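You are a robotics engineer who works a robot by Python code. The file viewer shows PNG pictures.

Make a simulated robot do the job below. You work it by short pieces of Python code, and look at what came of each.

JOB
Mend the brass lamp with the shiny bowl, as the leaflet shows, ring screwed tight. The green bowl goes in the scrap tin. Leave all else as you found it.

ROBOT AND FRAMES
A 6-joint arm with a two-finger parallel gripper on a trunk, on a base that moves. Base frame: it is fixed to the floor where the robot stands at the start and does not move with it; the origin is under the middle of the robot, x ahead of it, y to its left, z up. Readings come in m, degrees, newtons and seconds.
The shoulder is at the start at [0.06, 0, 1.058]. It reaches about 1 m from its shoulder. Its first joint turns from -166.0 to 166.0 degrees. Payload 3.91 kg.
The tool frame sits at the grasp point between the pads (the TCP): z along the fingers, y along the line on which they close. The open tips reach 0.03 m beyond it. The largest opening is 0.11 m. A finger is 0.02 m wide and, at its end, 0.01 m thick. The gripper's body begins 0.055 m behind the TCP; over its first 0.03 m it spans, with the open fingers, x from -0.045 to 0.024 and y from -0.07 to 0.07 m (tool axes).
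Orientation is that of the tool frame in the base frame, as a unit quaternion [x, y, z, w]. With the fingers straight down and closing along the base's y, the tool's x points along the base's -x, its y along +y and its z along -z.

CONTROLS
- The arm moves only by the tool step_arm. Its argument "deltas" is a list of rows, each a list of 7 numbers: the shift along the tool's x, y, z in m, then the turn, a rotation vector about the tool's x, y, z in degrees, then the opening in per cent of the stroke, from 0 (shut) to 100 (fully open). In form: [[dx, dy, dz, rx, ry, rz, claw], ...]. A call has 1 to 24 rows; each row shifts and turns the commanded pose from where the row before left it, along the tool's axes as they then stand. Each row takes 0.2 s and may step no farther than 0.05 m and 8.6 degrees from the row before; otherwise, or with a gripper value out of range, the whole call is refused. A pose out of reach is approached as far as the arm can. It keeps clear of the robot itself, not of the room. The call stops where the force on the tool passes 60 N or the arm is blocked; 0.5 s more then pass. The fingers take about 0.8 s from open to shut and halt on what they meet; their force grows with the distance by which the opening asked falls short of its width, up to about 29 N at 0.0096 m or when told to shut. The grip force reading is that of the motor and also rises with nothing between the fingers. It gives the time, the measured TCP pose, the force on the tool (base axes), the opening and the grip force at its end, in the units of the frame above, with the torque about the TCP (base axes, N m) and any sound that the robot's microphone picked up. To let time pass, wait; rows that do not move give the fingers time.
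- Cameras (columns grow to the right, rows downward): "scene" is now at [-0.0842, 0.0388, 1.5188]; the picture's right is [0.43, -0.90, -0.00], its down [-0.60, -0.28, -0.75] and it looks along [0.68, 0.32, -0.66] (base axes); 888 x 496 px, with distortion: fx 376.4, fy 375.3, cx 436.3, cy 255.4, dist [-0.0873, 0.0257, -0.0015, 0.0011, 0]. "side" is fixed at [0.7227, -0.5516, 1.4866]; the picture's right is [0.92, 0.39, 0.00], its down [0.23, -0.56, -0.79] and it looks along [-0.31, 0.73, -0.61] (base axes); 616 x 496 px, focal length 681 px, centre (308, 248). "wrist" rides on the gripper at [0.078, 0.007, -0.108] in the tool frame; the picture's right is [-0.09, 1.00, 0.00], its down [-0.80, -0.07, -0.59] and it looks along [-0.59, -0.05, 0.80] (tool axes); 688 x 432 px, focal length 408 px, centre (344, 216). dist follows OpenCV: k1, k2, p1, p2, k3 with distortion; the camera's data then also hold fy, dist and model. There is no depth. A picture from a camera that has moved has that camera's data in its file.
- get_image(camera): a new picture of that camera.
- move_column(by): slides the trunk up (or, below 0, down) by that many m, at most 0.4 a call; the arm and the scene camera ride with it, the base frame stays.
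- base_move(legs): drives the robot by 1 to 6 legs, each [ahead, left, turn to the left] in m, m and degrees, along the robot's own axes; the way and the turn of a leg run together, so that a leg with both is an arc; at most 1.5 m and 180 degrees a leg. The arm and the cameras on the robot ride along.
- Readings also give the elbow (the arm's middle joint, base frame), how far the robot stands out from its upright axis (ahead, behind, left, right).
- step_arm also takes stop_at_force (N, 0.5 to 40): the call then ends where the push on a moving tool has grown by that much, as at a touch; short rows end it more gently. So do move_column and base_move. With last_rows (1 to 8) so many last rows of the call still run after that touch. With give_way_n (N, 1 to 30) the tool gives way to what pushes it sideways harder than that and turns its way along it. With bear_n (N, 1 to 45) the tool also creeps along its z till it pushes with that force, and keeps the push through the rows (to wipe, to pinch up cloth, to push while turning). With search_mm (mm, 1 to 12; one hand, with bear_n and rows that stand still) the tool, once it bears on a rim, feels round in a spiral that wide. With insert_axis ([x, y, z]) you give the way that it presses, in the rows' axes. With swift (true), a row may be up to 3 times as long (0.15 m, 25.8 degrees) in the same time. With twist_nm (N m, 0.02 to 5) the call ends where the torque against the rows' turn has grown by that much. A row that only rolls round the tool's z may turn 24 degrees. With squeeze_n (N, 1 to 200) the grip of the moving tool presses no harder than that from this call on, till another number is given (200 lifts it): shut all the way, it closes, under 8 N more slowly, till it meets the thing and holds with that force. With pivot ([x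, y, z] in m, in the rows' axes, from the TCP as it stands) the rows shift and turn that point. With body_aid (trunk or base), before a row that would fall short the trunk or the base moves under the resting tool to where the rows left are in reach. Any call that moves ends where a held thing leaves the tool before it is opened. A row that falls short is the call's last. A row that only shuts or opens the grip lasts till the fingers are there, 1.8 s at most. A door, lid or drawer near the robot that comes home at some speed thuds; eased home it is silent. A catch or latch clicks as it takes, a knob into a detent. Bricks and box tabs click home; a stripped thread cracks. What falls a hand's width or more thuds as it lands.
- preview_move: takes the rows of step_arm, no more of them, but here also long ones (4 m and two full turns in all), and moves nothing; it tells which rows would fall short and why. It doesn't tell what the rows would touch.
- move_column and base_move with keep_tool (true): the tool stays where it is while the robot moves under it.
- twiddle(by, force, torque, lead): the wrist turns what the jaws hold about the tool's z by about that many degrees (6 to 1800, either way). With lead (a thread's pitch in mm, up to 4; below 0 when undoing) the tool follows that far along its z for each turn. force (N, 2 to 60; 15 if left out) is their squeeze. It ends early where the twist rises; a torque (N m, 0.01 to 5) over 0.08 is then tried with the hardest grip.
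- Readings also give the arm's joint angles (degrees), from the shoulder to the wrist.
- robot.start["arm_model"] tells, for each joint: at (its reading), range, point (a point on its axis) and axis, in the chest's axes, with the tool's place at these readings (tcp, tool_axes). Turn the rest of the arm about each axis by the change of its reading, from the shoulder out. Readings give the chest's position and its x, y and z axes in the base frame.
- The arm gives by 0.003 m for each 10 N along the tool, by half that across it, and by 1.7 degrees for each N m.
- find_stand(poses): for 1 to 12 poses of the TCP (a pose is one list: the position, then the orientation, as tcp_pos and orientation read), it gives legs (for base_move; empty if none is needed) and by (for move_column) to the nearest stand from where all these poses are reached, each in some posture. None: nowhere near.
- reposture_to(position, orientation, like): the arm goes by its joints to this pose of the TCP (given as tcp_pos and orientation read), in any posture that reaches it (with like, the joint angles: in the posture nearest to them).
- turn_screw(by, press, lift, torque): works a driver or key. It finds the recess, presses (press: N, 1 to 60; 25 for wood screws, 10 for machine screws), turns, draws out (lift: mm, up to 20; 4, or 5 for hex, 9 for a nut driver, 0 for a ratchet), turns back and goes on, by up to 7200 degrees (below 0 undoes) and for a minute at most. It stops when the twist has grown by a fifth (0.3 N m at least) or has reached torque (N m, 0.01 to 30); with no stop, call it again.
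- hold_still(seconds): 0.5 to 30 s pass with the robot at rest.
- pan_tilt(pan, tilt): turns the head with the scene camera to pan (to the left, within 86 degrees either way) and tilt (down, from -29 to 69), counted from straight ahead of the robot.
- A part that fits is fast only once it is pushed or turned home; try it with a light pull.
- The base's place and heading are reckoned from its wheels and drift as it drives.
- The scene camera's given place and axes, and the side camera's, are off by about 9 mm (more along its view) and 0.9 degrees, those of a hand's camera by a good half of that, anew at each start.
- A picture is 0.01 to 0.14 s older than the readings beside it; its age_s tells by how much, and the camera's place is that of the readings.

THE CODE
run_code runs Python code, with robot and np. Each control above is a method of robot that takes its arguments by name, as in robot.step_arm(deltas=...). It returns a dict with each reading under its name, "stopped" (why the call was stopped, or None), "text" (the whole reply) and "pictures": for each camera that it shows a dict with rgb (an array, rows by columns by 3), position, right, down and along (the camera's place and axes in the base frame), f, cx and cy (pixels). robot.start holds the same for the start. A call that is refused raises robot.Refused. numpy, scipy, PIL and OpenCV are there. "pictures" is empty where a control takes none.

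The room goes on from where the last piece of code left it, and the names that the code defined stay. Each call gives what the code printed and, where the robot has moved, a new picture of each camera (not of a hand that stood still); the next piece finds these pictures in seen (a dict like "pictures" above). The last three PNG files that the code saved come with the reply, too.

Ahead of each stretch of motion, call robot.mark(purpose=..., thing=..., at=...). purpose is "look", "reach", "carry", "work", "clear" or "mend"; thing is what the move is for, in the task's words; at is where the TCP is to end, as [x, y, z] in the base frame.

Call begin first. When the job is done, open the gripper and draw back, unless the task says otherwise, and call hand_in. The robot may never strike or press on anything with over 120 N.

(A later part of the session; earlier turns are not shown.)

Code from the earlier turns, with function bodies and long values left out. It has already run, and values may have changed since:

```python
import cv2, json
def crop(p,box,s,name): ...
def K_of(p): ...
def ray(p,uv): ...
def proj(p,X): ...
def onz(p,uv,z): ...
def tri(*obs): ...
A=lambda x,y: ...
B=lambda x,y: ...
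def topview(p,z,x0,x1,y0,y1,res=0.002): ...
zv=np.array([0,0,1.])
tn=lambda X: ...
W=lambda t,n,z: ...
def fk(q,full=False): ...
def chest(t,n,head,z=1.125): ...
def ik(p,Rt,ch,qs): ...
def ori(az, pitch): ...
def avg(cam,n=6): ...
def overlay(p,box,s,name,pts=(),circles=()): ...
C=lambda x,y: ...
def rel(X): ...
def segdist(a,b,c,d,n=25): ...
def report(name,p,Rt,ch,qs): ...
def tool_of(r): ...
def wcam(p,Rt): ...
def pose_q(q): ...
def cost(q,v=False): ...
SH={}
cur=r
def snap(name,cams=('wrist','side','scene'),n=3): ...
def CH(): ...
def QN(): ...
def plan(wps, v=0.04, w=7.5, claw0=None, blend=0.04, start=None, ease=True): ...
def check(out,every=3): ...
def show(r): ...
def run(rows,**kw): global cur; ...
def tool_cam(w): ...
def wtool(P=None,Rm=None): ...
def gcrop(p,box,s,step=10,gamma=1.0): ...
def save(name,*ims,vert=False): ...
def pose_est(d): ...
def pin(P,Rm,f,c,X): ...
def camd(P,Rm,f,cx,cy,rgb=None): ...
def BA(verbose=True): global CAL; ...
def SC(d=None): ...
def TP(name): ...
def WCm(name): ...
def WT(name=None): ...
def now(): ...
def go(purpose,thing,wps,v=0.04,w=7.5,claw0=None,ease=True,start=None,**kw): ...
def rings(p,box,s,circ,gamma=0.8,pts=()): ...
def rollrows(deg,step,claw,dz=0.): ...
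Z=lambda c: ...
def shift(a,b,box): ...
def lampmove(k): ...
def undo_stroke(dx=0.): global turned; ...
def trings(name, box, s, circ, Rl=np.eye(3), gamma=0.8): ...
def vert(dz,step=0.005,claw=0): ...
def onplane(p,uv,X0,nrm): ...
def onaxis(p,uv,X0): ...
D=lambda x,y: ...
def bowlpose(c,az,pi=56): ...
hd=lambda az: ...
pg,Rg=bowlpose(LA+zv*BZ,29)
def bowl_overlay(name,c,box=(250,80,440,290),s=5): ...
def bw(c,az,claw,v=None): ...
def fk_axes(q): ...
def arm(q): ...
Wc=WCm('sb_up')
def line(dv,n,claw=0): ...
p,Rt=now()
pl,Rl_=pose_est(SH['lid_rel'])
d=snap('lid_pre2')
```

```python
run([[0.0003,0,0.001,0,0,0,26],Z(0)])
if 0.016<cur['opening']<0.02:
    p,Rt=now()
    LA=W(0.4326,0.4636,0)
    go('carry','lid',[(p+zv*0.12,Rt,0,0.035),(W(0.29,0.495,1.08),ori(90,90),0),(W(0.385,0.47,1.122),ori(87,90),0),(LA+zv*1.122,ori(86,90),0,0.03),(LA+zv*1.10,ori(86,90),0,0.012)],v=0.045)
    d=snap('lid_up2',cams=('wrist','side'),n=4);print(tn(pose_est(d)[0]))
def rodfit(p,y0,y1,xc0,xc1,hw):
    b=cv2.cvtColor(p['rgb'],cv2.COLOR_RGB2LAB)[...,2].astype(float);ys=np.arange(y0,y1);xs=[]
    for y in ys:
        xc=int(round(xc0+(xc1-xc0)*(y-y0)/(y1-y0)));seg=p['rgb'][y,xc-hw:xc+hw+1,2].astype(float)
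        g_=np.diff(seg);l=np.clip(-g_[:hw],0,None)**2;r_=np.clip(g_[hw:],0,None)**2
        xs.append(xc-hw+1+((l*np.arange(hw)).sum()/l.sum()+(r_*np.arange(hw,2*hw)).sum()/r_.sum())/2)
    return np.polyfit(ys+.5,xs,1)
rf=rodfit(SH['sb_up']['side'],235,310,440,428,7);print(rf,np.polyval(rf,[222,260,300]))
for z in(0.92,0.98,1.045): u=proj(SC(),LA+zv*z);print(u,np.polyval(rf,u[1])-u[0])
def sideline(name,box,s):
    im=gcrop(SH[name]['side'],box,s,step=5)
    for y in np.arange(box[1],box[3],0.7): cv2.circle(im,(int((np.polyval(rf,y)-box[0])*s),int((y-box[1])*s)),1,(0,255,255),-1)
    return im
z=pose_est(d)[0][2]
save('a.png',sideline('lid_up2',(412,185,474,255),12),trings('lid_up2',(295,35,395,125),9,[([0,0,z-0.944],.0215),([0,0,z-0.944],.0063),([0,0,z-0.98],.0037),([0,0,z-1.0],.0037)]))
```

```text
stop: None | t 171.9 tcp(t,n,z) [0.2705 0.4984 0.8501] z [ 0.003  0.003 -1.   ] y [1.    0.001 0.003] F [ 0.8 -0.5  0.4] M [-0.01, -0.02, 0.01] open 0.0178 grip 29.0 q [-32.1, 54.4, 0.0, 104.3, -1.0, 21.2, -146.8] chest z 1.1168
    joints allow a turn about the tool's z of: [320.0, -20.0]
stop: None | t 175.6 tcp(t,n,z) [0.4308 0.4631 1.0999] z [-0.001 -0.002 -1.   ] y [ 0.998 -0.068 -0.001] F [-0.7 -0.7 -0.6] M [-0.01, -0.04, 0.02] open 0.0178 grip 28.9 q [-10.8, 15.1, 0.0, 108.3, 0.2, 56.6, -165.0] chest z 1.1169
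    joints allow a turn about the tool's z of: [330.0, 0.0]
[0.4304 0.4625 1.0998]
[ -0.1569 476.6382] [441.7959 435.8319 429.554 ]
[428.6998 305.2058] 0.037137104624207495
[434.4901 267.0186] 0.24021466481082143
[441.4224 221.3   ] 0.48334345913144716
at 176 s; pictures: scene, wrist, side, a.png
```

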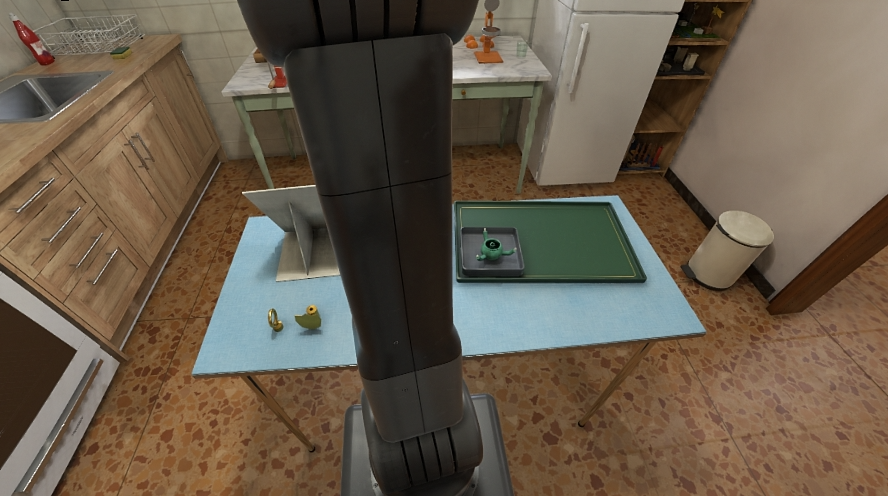

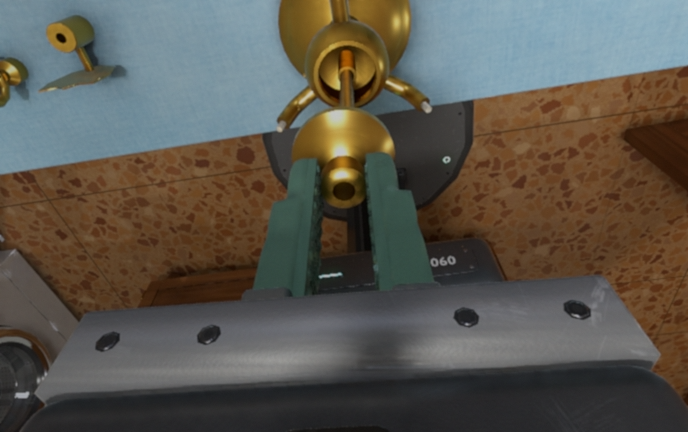

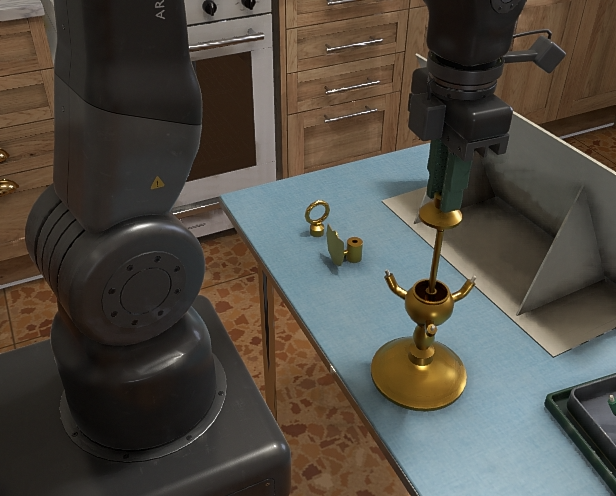

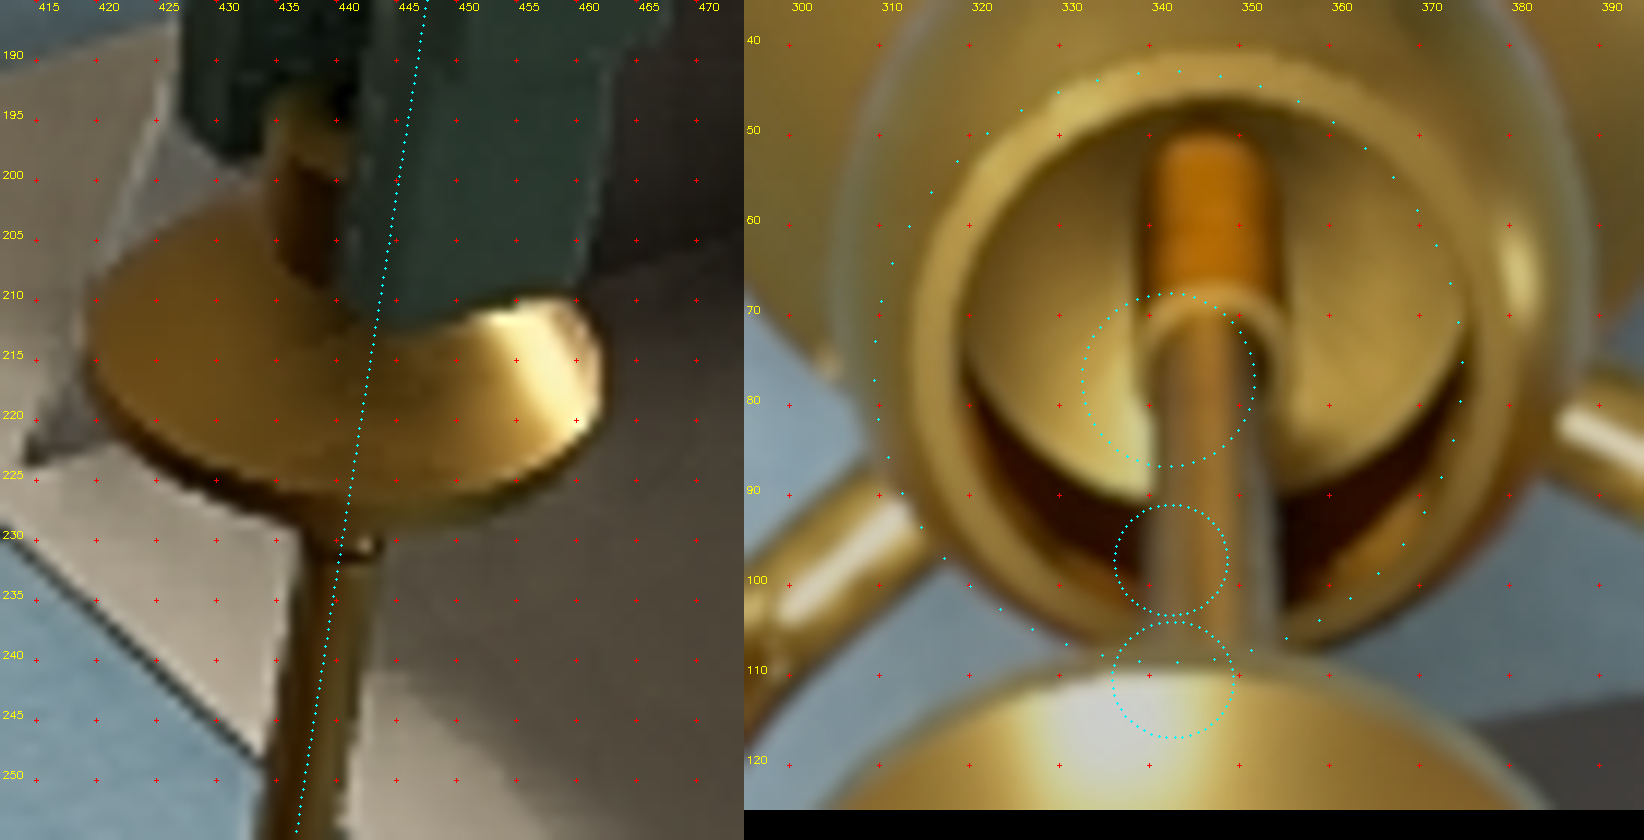

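```python
robot.mark(purpose='carry',thing='lid',at=(LA+zv*0.9935).tolist())
run(line(W(0.0023,0.001,-0.001),1)+line(-zv*0.003,1)+line(-zv*0.018,5)+line(-zv*0.078,10)+line(-zv*0.010,5),stop_at_force=3.5)
d=snap('lid_in',cams=('wrist','side'));print(tn(pose_est(d)[0]),lampmove('lid_in'))
save('a.png',*[gcrop(SH[k]['side'],(375,200,485,345),6) for k in('lid_g','lid_in')])
```

```text
stop: stopped in row 7: the force on the tool changed by as much as was asked; the commanded pose now lies on the row's line, as far along as the tool got | t 177.6 tcp(t,n,z) [0.4348 0.4644 1.0833] z [-0.003 -0.001 -1.   ] y [ 0.998 -0.068 -0.003] F [ 0.6 -0.2 -0.7] M [-0.01, 0.0, -0.03] open 0.0178 grip 28.6 q [-10.1, 17.1, 0.0, 109.3, 0.2, 53.6, -165.7] chest z 1.1169
    joints allow a turn about the tool's z of: [330.0, 0.0]
    stopped in row 7: the force on the tool changed by as much as was asked; the commanded pose now lies on the row's line, as far along as the tool got
[0.4341 0.4644 1.0838] [-0.03 -0.11]
at 178 s; pictures: scene, wrist, side, a.png
```

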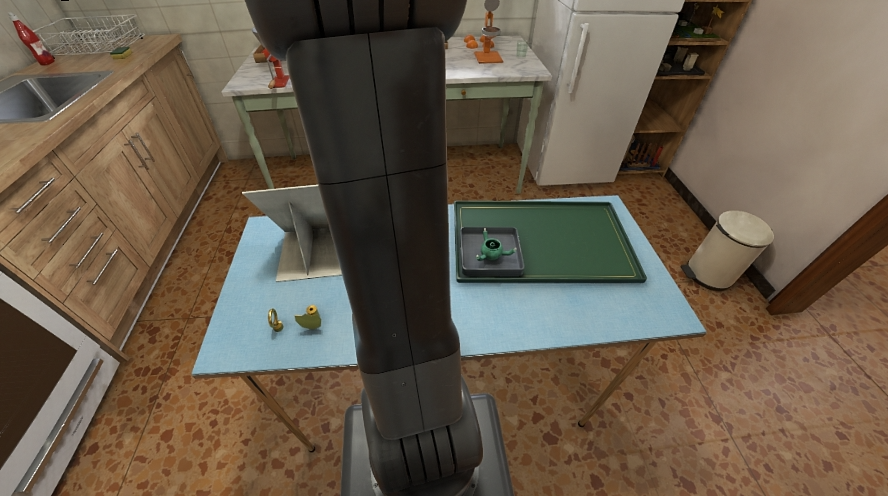

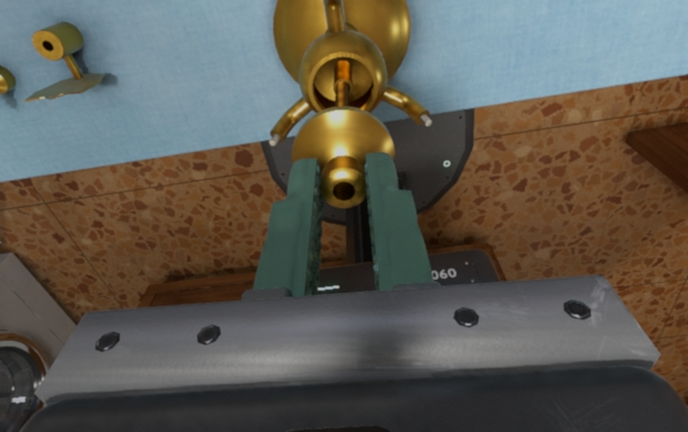

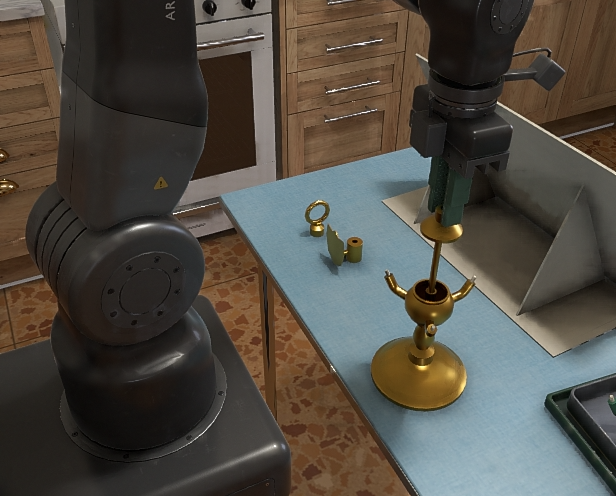

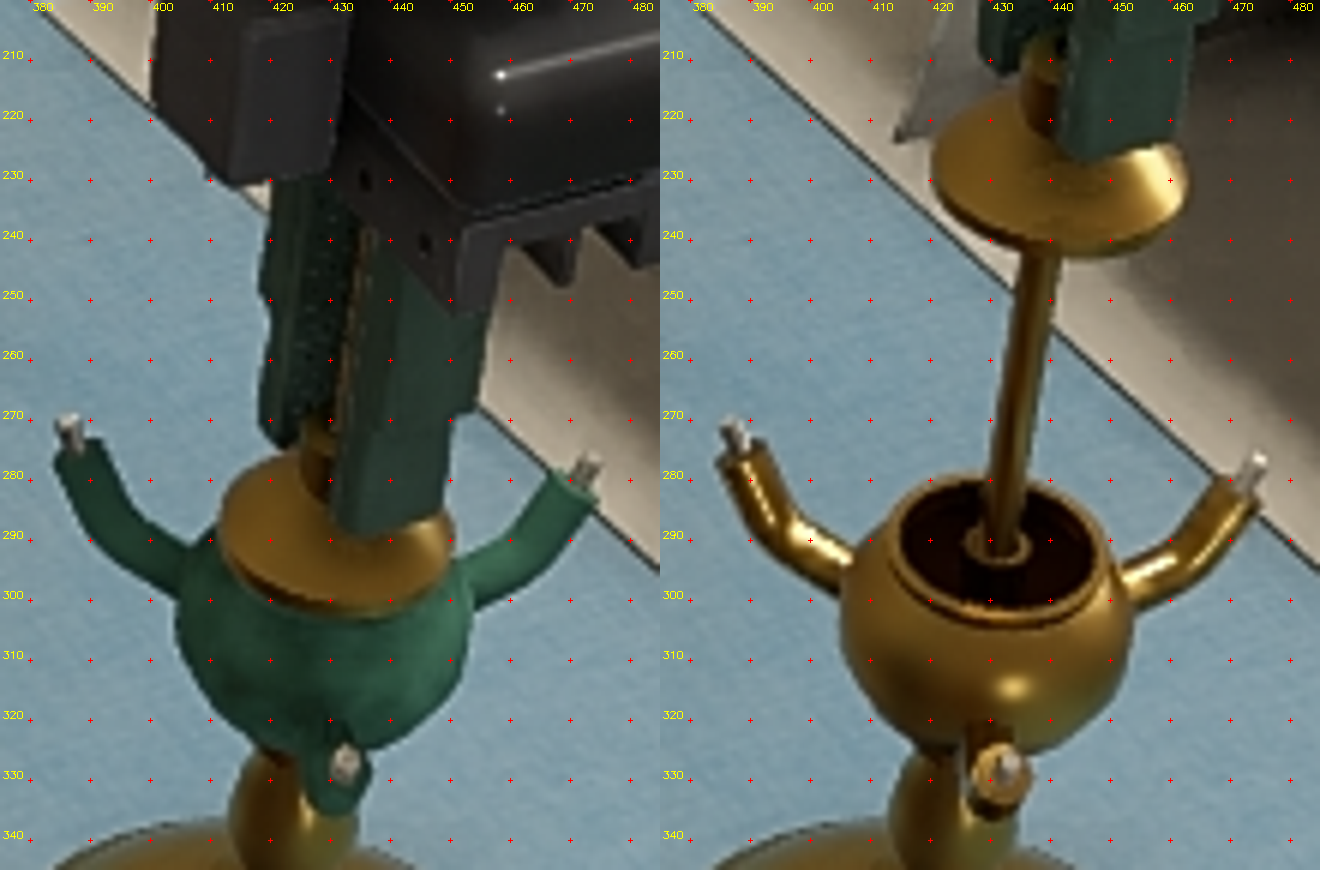

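```python
z=pose_est(d)[0][2]
save('a.png',sideline('lid_in',(412,200,474,270),12),trings('lid_in',(295,40,395,130),9,[([0,0,z-0.944],.0215),([0,0,z-0.944],.0063),([0,0,z-0.975],.0037)]))
```

```text
at 178 s; pictures: a.png
```

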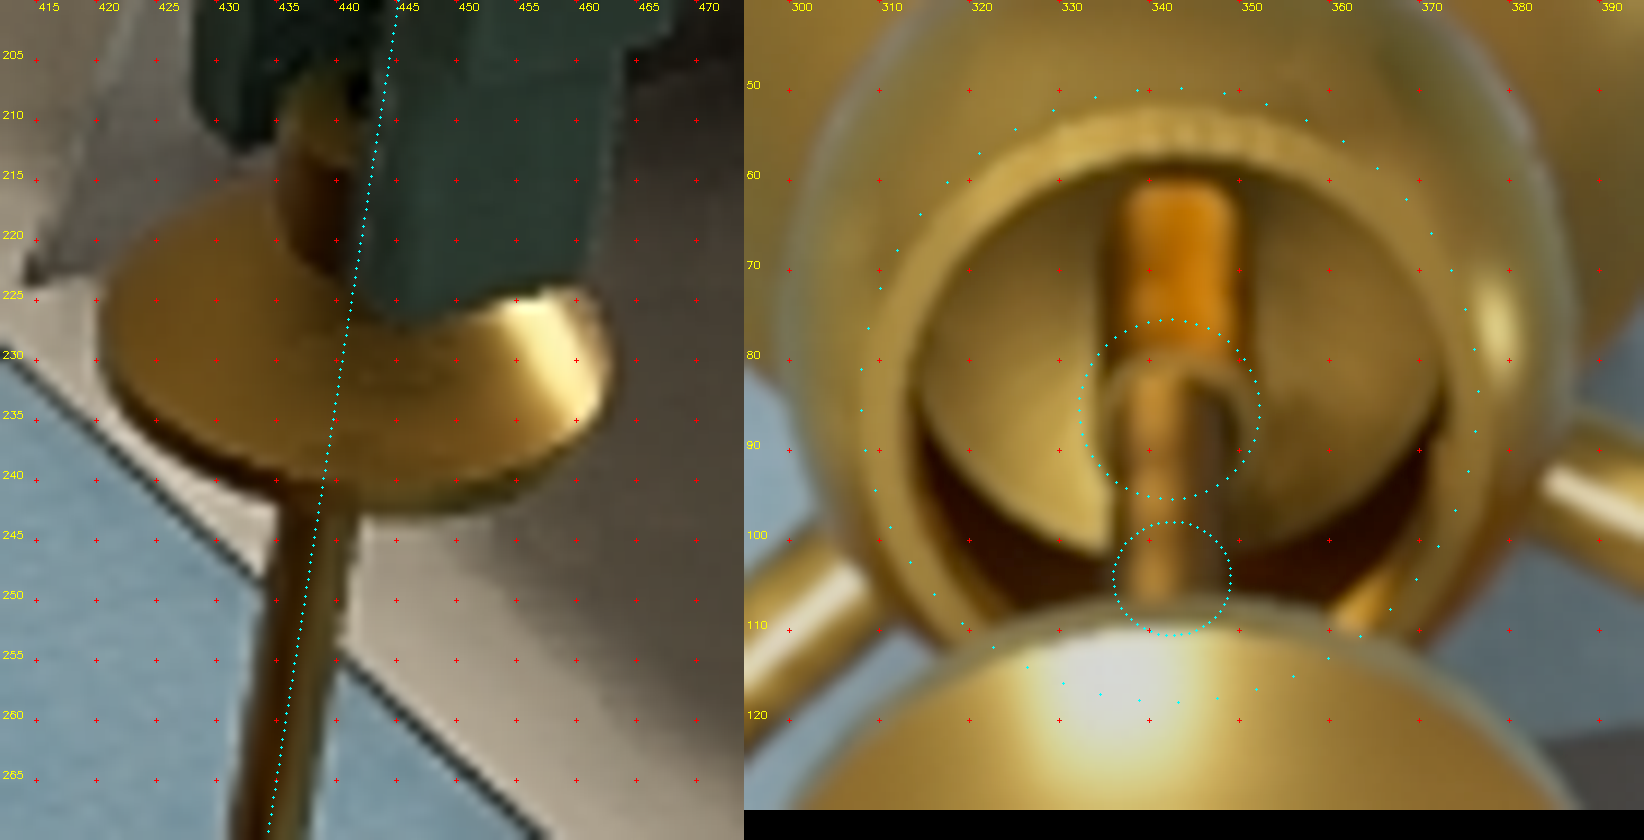

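```python
run(line(W(-0.0004,-0.0008,0.0003),1)+[Z(0)]+line(-zv*0.008,3)+line(-zv*0.076,10)+line(-zv*0.010,5),stop_at_force=3.5)
d=snap('lid_in',cams=('wrist','side'));print(tn(pose_est(d)[0]),lampmove('lid_in'))
save('a.png',*[gcrop(SH[k]['side'],(375,200,485,345),6) for k in('lid_g','lid_in')])
```

```text
stop: stopped in row 19: the force on the tool changed by as much as was asked; the commanded pose now lies on the row's line, as far along as the tool got | t 182.9 tcp(t,n,z) [0.4329 0.464  0.9951] z [-0.001 -0.002 -1.   ] y [ 0.998 -0.068 -0.001] F [ 0.8  0.2 -1.7] M [-0.02, -0.04, 0.01] open 0.0178 grip 28.4 q [-10.4, 28.5, 0.0, 114.6, 0.2, 37.0, -165.4] chest z 1.1168
    joints allow a turn about the tool's z of: [330.0, 0.0]
    stopped in row 19: the force on the tool changed by as much as was asked; the commanded pose now lies on the row's line, as far along as the tool got
[0.4326 0.4635 0.9954] [-0.04 -0.09]
at 183 s; pictures: scene, wrist, side, a.png
```

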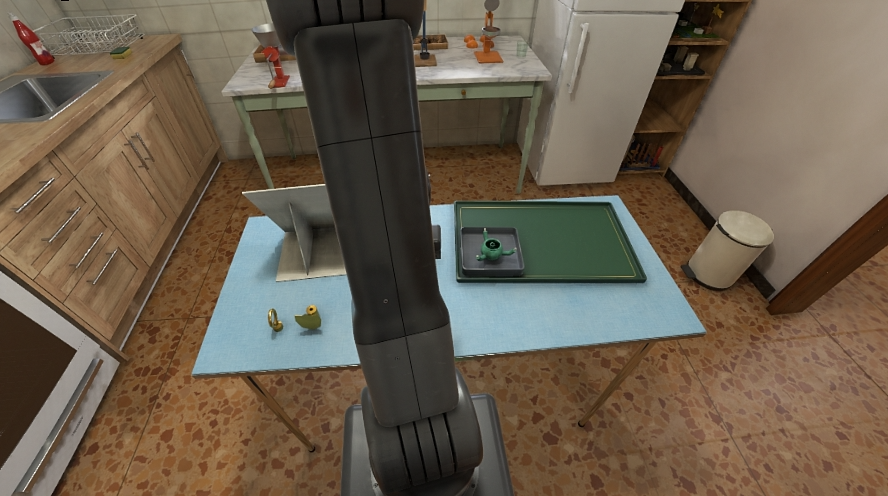

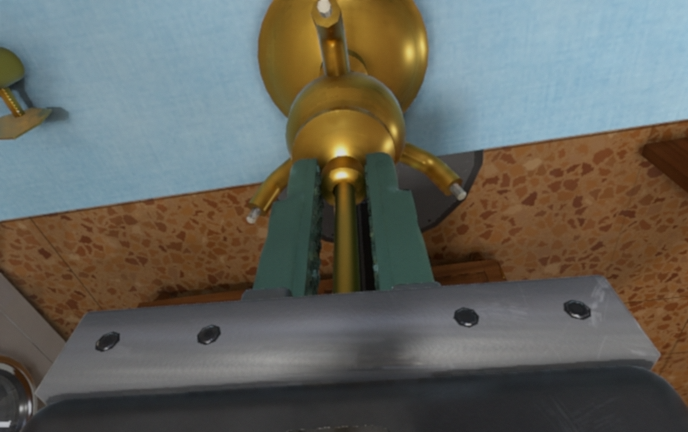

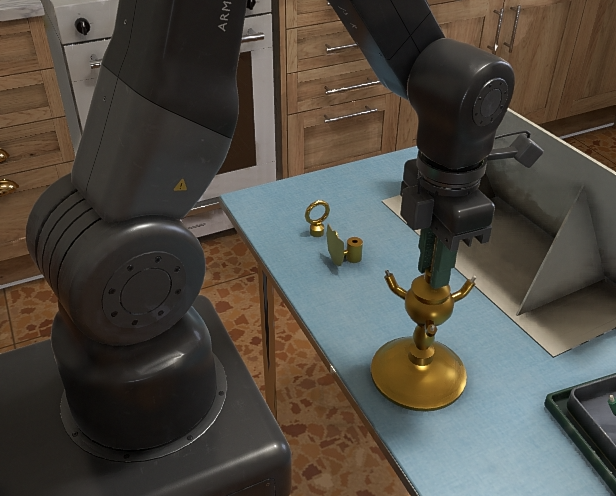

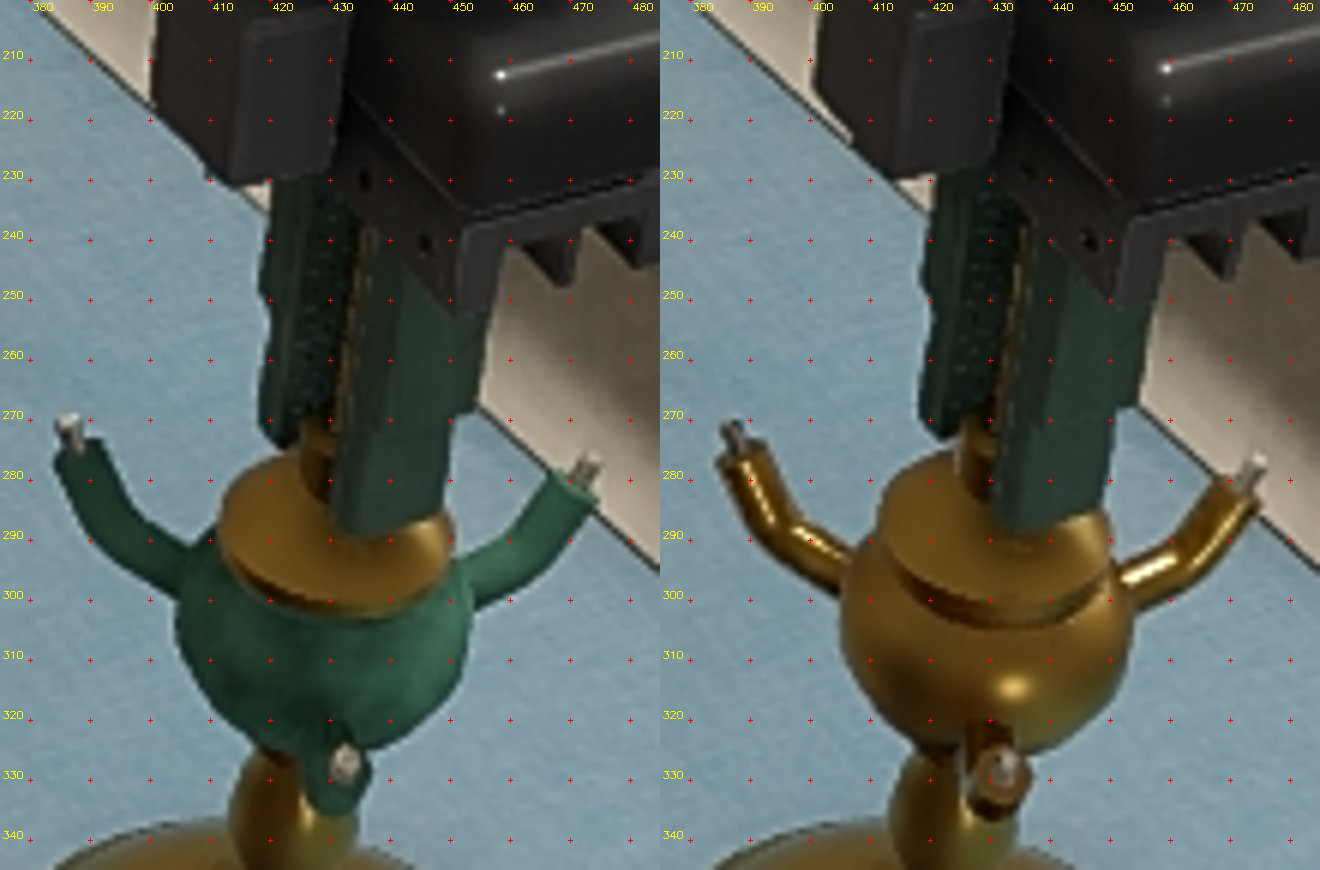

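```python
robot.mark(purpose='clear',thing='lid',at=(LA+zv*0.995).tolist())
run([Z(34)])
p,Rt=now();ps,Rs_=pose_est(SH['sh_rel'])
go('reach','shield',[(p+zv*0.108,Rt,34,0.03),(W(0.33,0.475,1.105),ori(87,90),36),(ps+zv*0.12,ori(90,90),36),(ps+zv*0.0005,ori(90,90),36,0.022)],v=0.045,claw0=34)
d=snap('sh_pre2');print(tn(pose_est(d)[0]),tn(ps))
save('a.png',*[gcrop(SH[k]['wrist'],(290,135,400,290),6) for k in('sh_rel','sh_pre2')])
save('b.png',*[gcrop(SH[k]['side'],(375,230,485,345),7) for k in('sh_up','sh_pre2')])
```

```text
stop: None | t 183.4 tcp(t,n,z) [0.4311 0.4636 0.9959] z [ 0.001 -0.003 -1.   ] y [ 0.998 -0.068  0.001] F [-0.   0.6 -0.1] M [-0.01, 0.01, -0.01] open 0.0381 grip 0.0 q [-10.6, 28.5, 0.0, 114.6, 0.1, 37.0, -165.1] chest z 1.1169
    mean force: [0.75, -0.16, -0.22]
    joints allow a turn about the tool's z of: [330.0, 0.0]
stop: None | t 188.0 tcp(t,n,z) [0.1899 0.5009 0.8341] z [-0.004 -0.005 -1.   ] y [ 1.    -0.004 -0.004] F [ 0.4 -0.4  0.3] M [0.04, -0.02, 0.02] open 0.0381 grip 0.0 q [-40.1, 57.8, 0.0, 96.7, 0.7, 25.4, -139.8] chest z 1.1165
    joints allow a turn about the tool's z of: [310.0, -30.0]
[0.1908 0.5015 0.8354] [0.187  0.501  0.8359]
at 188 s; pictures: scene, wrist, side, a.png, b.png
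```

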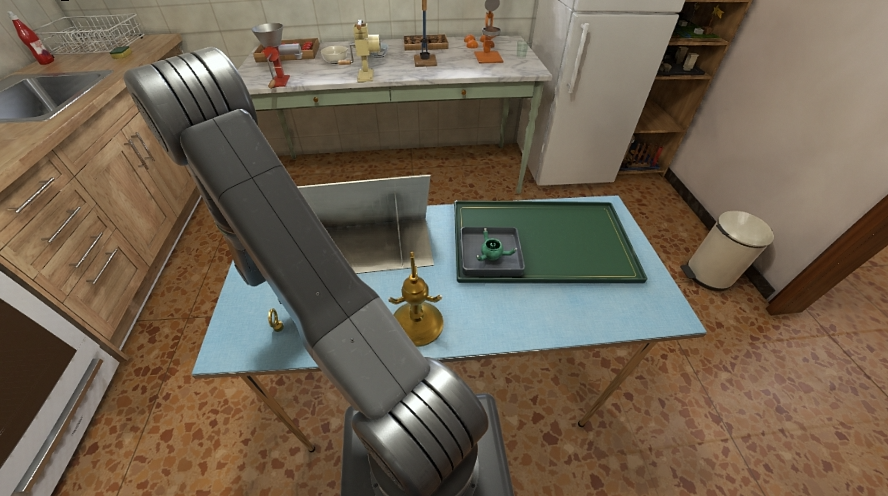

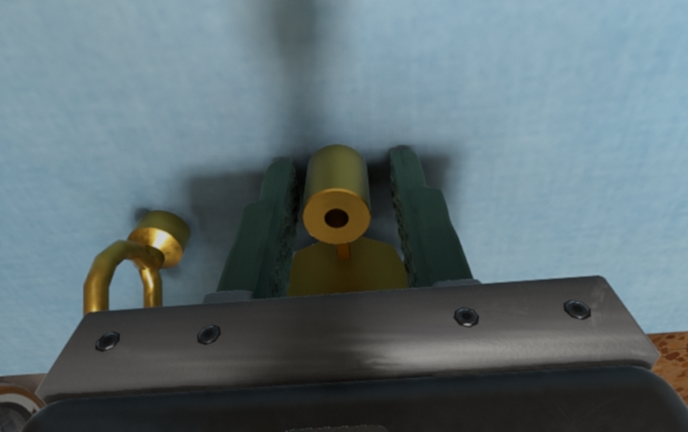

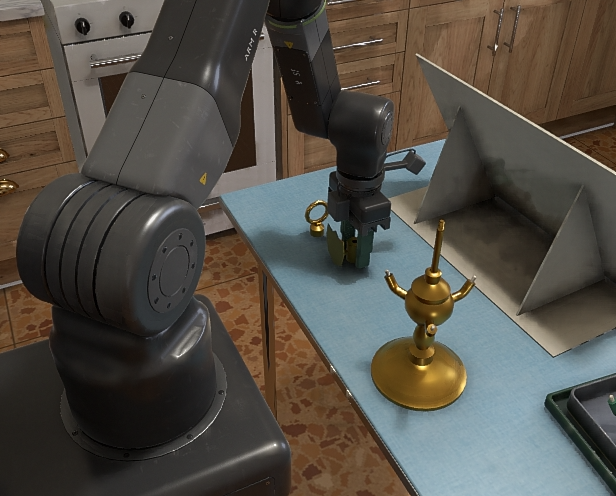

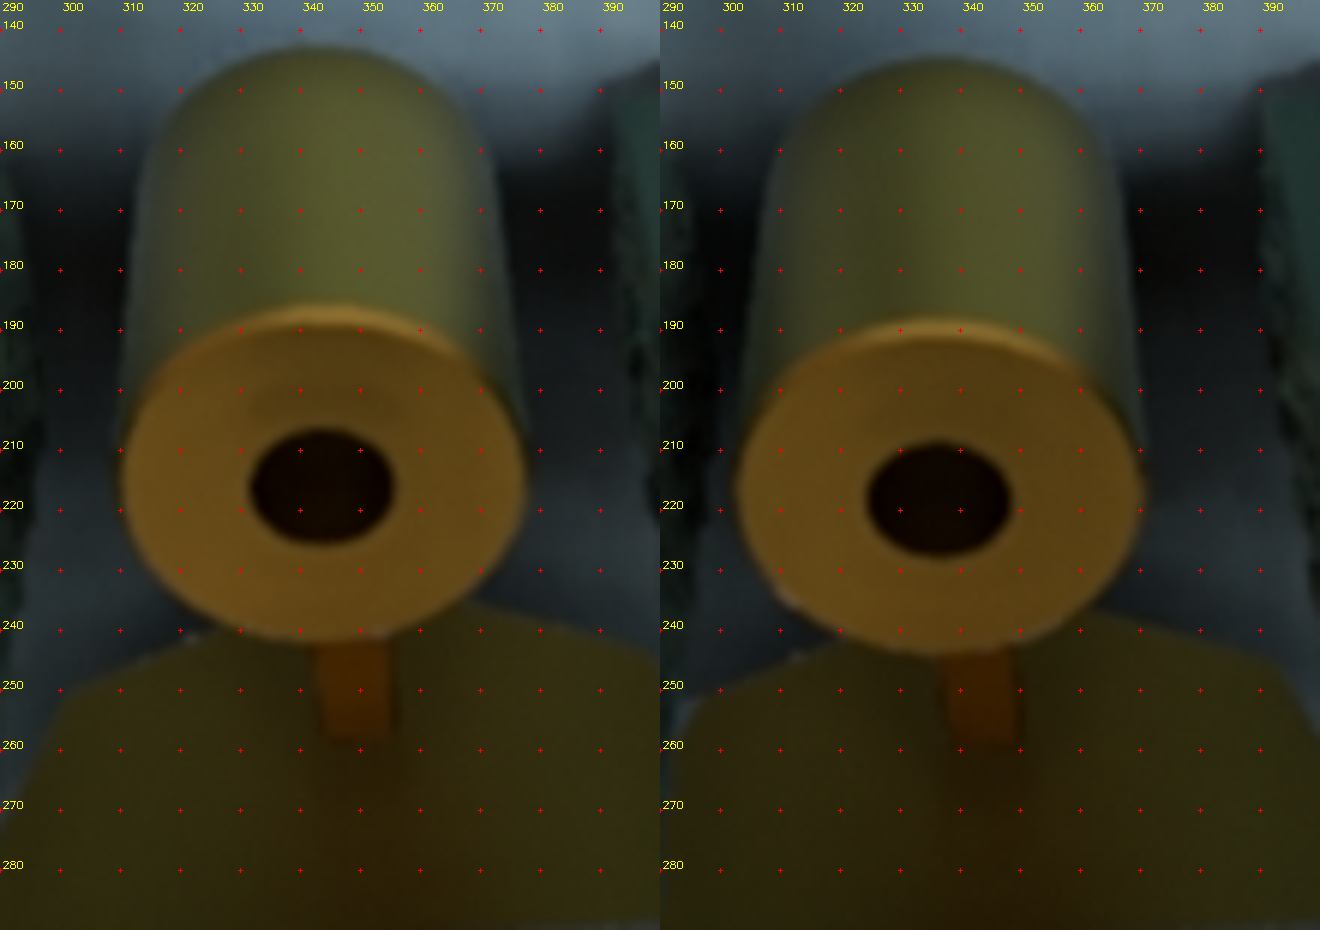

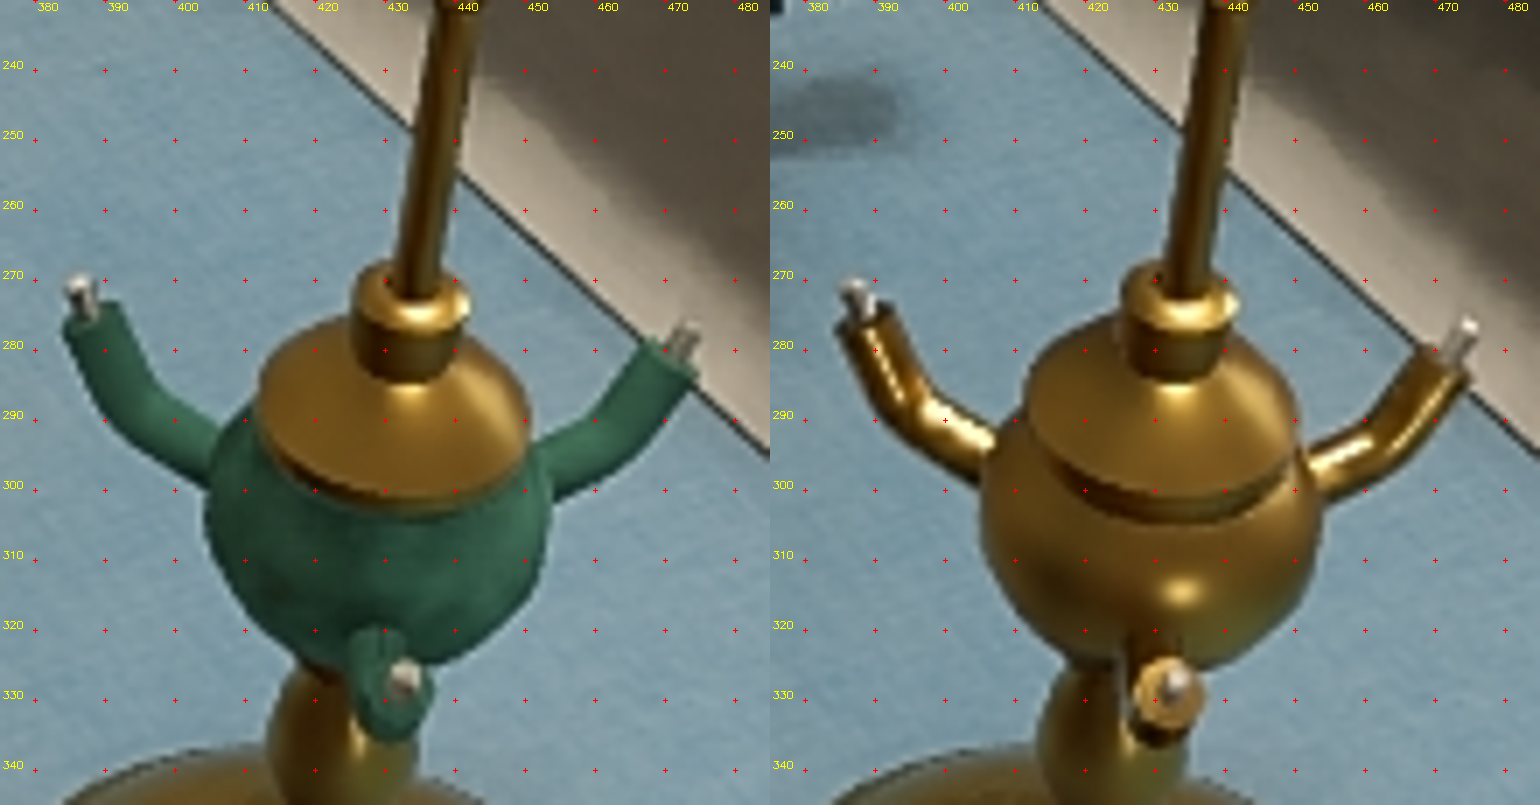

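```python
run([[0,-0.0024,0,0,0,0,32],Z(32),Z(0)])
d=snap('sh_g2',cams=('wrist',))
if 0.023<cur['opening']<0.027:
    p,Rt=now()
    go('carry','shield',[(p+zv*0.12,Rt,0,0.035),(W(0.26,0.49,1.07),ori(90,90),0),(W(0.375,0.47,1.108),ori(88,90),0),(LA+W(0.0008,0,1.108),ori(88,90),0,0.03),(LA+W(0.0008,0,1.087),ori(88,90),0,0.012)],v=0.045)
    d=snap('sh_up2',cams=('wrist','side'),n=4);print(tn(pose_est(d)[0]))
z=pose_est(d)[0][2]
def sh_view(k):
    z=pose_est(SH[k])[0][2]
    save('a.png',sideline(k,(412,170,474,255),11),trings(k,(305,70,385,240),7,[([0,0,z-0.9724],.009),([0,0,z-1.034],.0037),([0,0,z-1.0],.0037),([0,0,0.0015],.0042),([0,0,0.036],.012)]))
sh_view('sh_up2')
```

```text
stop: None | t 189.2 tcp(t,n,z) [0.1865 0.502  0.8364] z [-0.001 -0.002 -1.   ] y [ 1.     0.001 -0.001] F [0.2 0.5 0.6] M [-0.02, 0.0, -0.03] open 0.0245 grip 29.4 q [-40.5, 57.9, 0.0, 96.4, 0.1, 25.6, -139.3] chest z 1.1164
    mean force: [0.13, 0.16, 0.26]
    joints allow a turn about the tool's z of: [310.0, -30.0]
stop: None | t 192.6 tcp(t,n,z) [0.4329 0.4635 1.0886] z [-0.001  0.003 -1.   ] y [ 0.999 -0.034 -0.001] F [-0.6 -0.5 -1.3] M [0.0, -0.01, -0.02] open 0.0245 grip 29.0 q [-10.4, 16.3, 0.0, 109.3, 0.0, 54.2, -167.3] chest z 1.1169
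    joints allow a turn about the tool's z of: [340.0, 0.0]
[0.4327 0.4633 1.088 ]
at 193 s; pictures: scene, wrist, side, a.png
```

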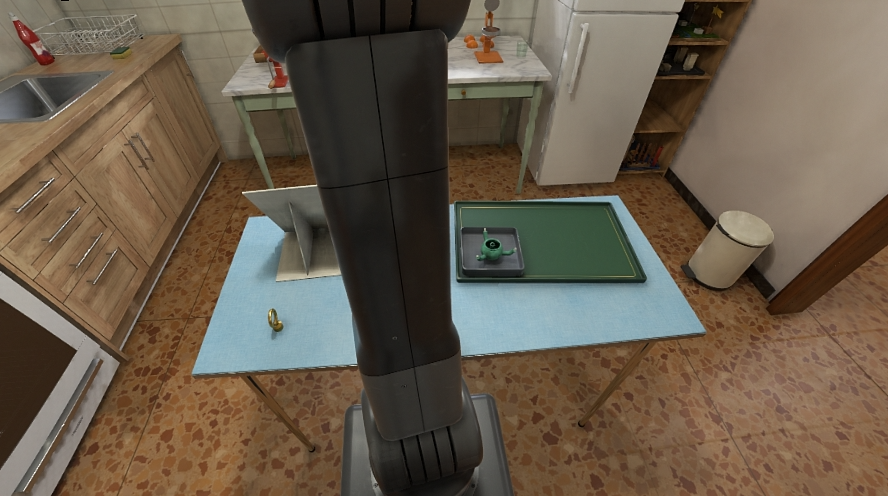

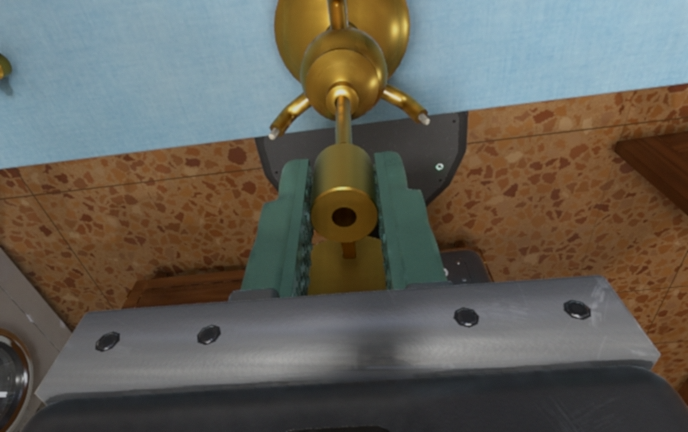

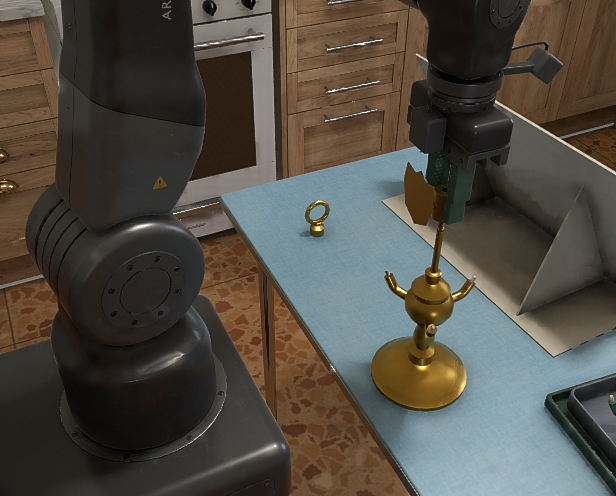

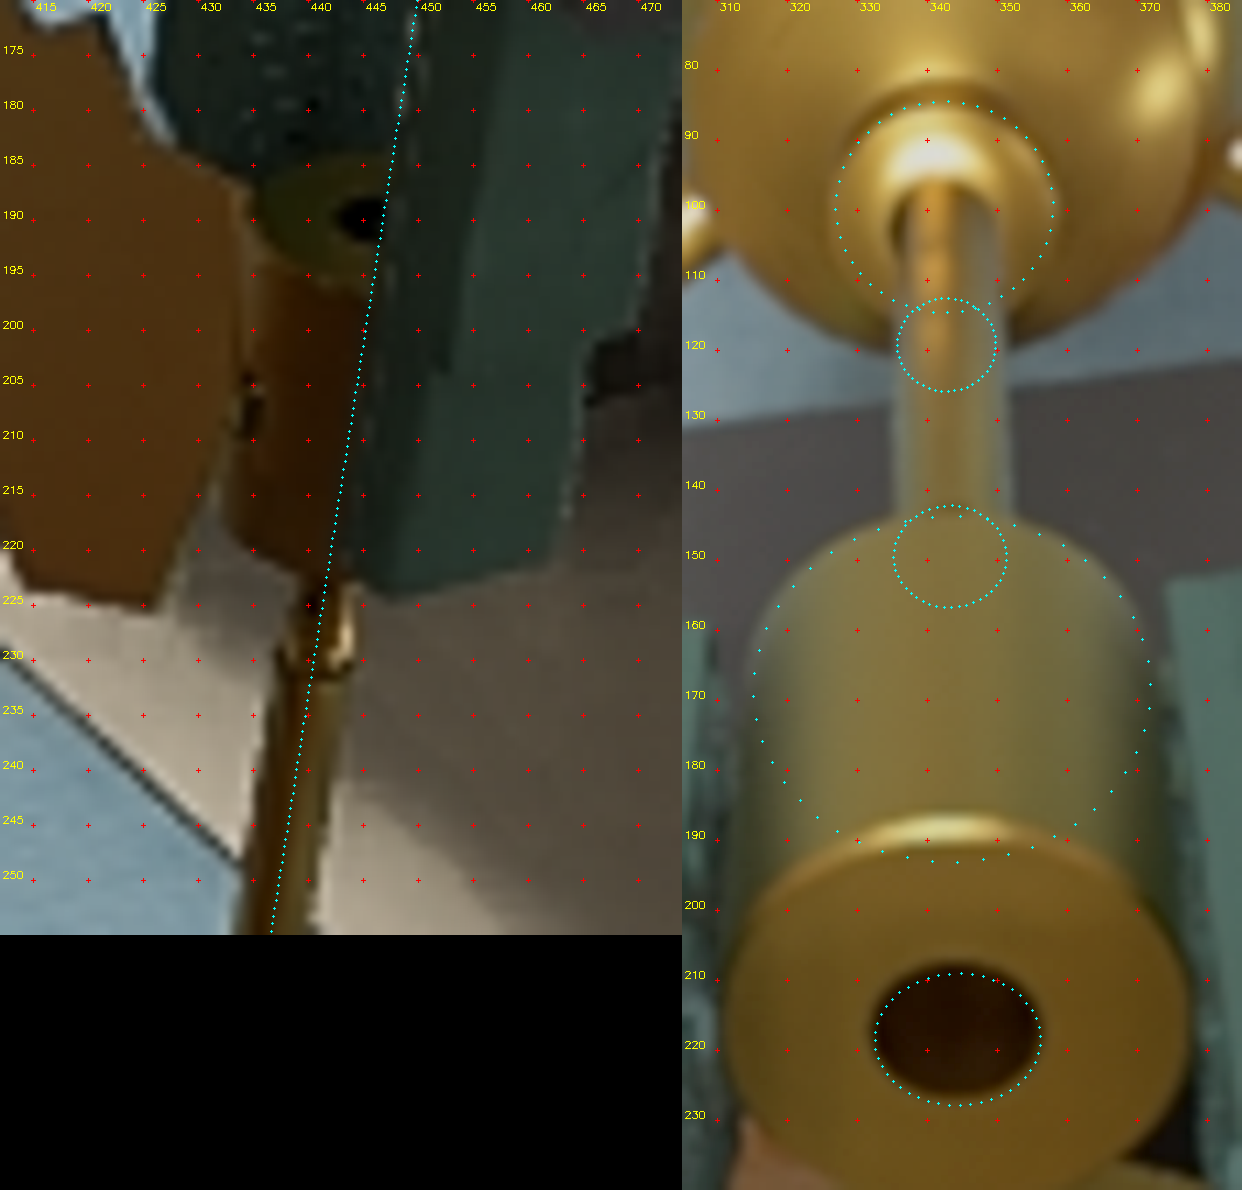

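```python
robot.mark(purpose='carry',thing='shield',at=(LA+zv*1.011).tolist())
run(line(-zv*0.024,6)+line(-zv*0.048,7)+line(-zv*0.010,5),stop_at_force=3.5)
d=snap('sh_in',cams=('wrist','side'));print(tn(pose_est(d)[0]),lampmove('sh_in'))
if pose_est(d)[0][2]>1.02: sh_view('sh_in')
else: save('a.png',*[gcrop(SH[k]['side'],(375,200,485,345),6) for k in('sh_g','sh_in')])
```

```text
stop: stopped in row 6: the force on the tool changed by as much as was asked; the commanded pose now lies on the row's line, as far along as the tool got | t 194.4 tcp(t,n,z) [0.4318 0.4613 1.0717] z [-0.     0.004 -1.   ] y [ 0.999 -0.034 -0.   ] F [ 0.7  1.9 -1. ] M [0.02, -0.05, 0.01] open 0.0245 grip 29.0 q [-10.6, 18.1, 0.0, 110.9, 0.0, 50.8, -167.1] chest z 1.1168
    joints allow a turn about the tool's z of: [340.0, 0.0]
    stopped in row 6: the force on the tool changed by as much as was asked; the commanded pose now lies on the row's line, as far along as the tool got
[0.4325 0.4613 1.071 ] [-0.03 -0.11]
at 194 s; pictures: scene, wrist, side, a.png
```

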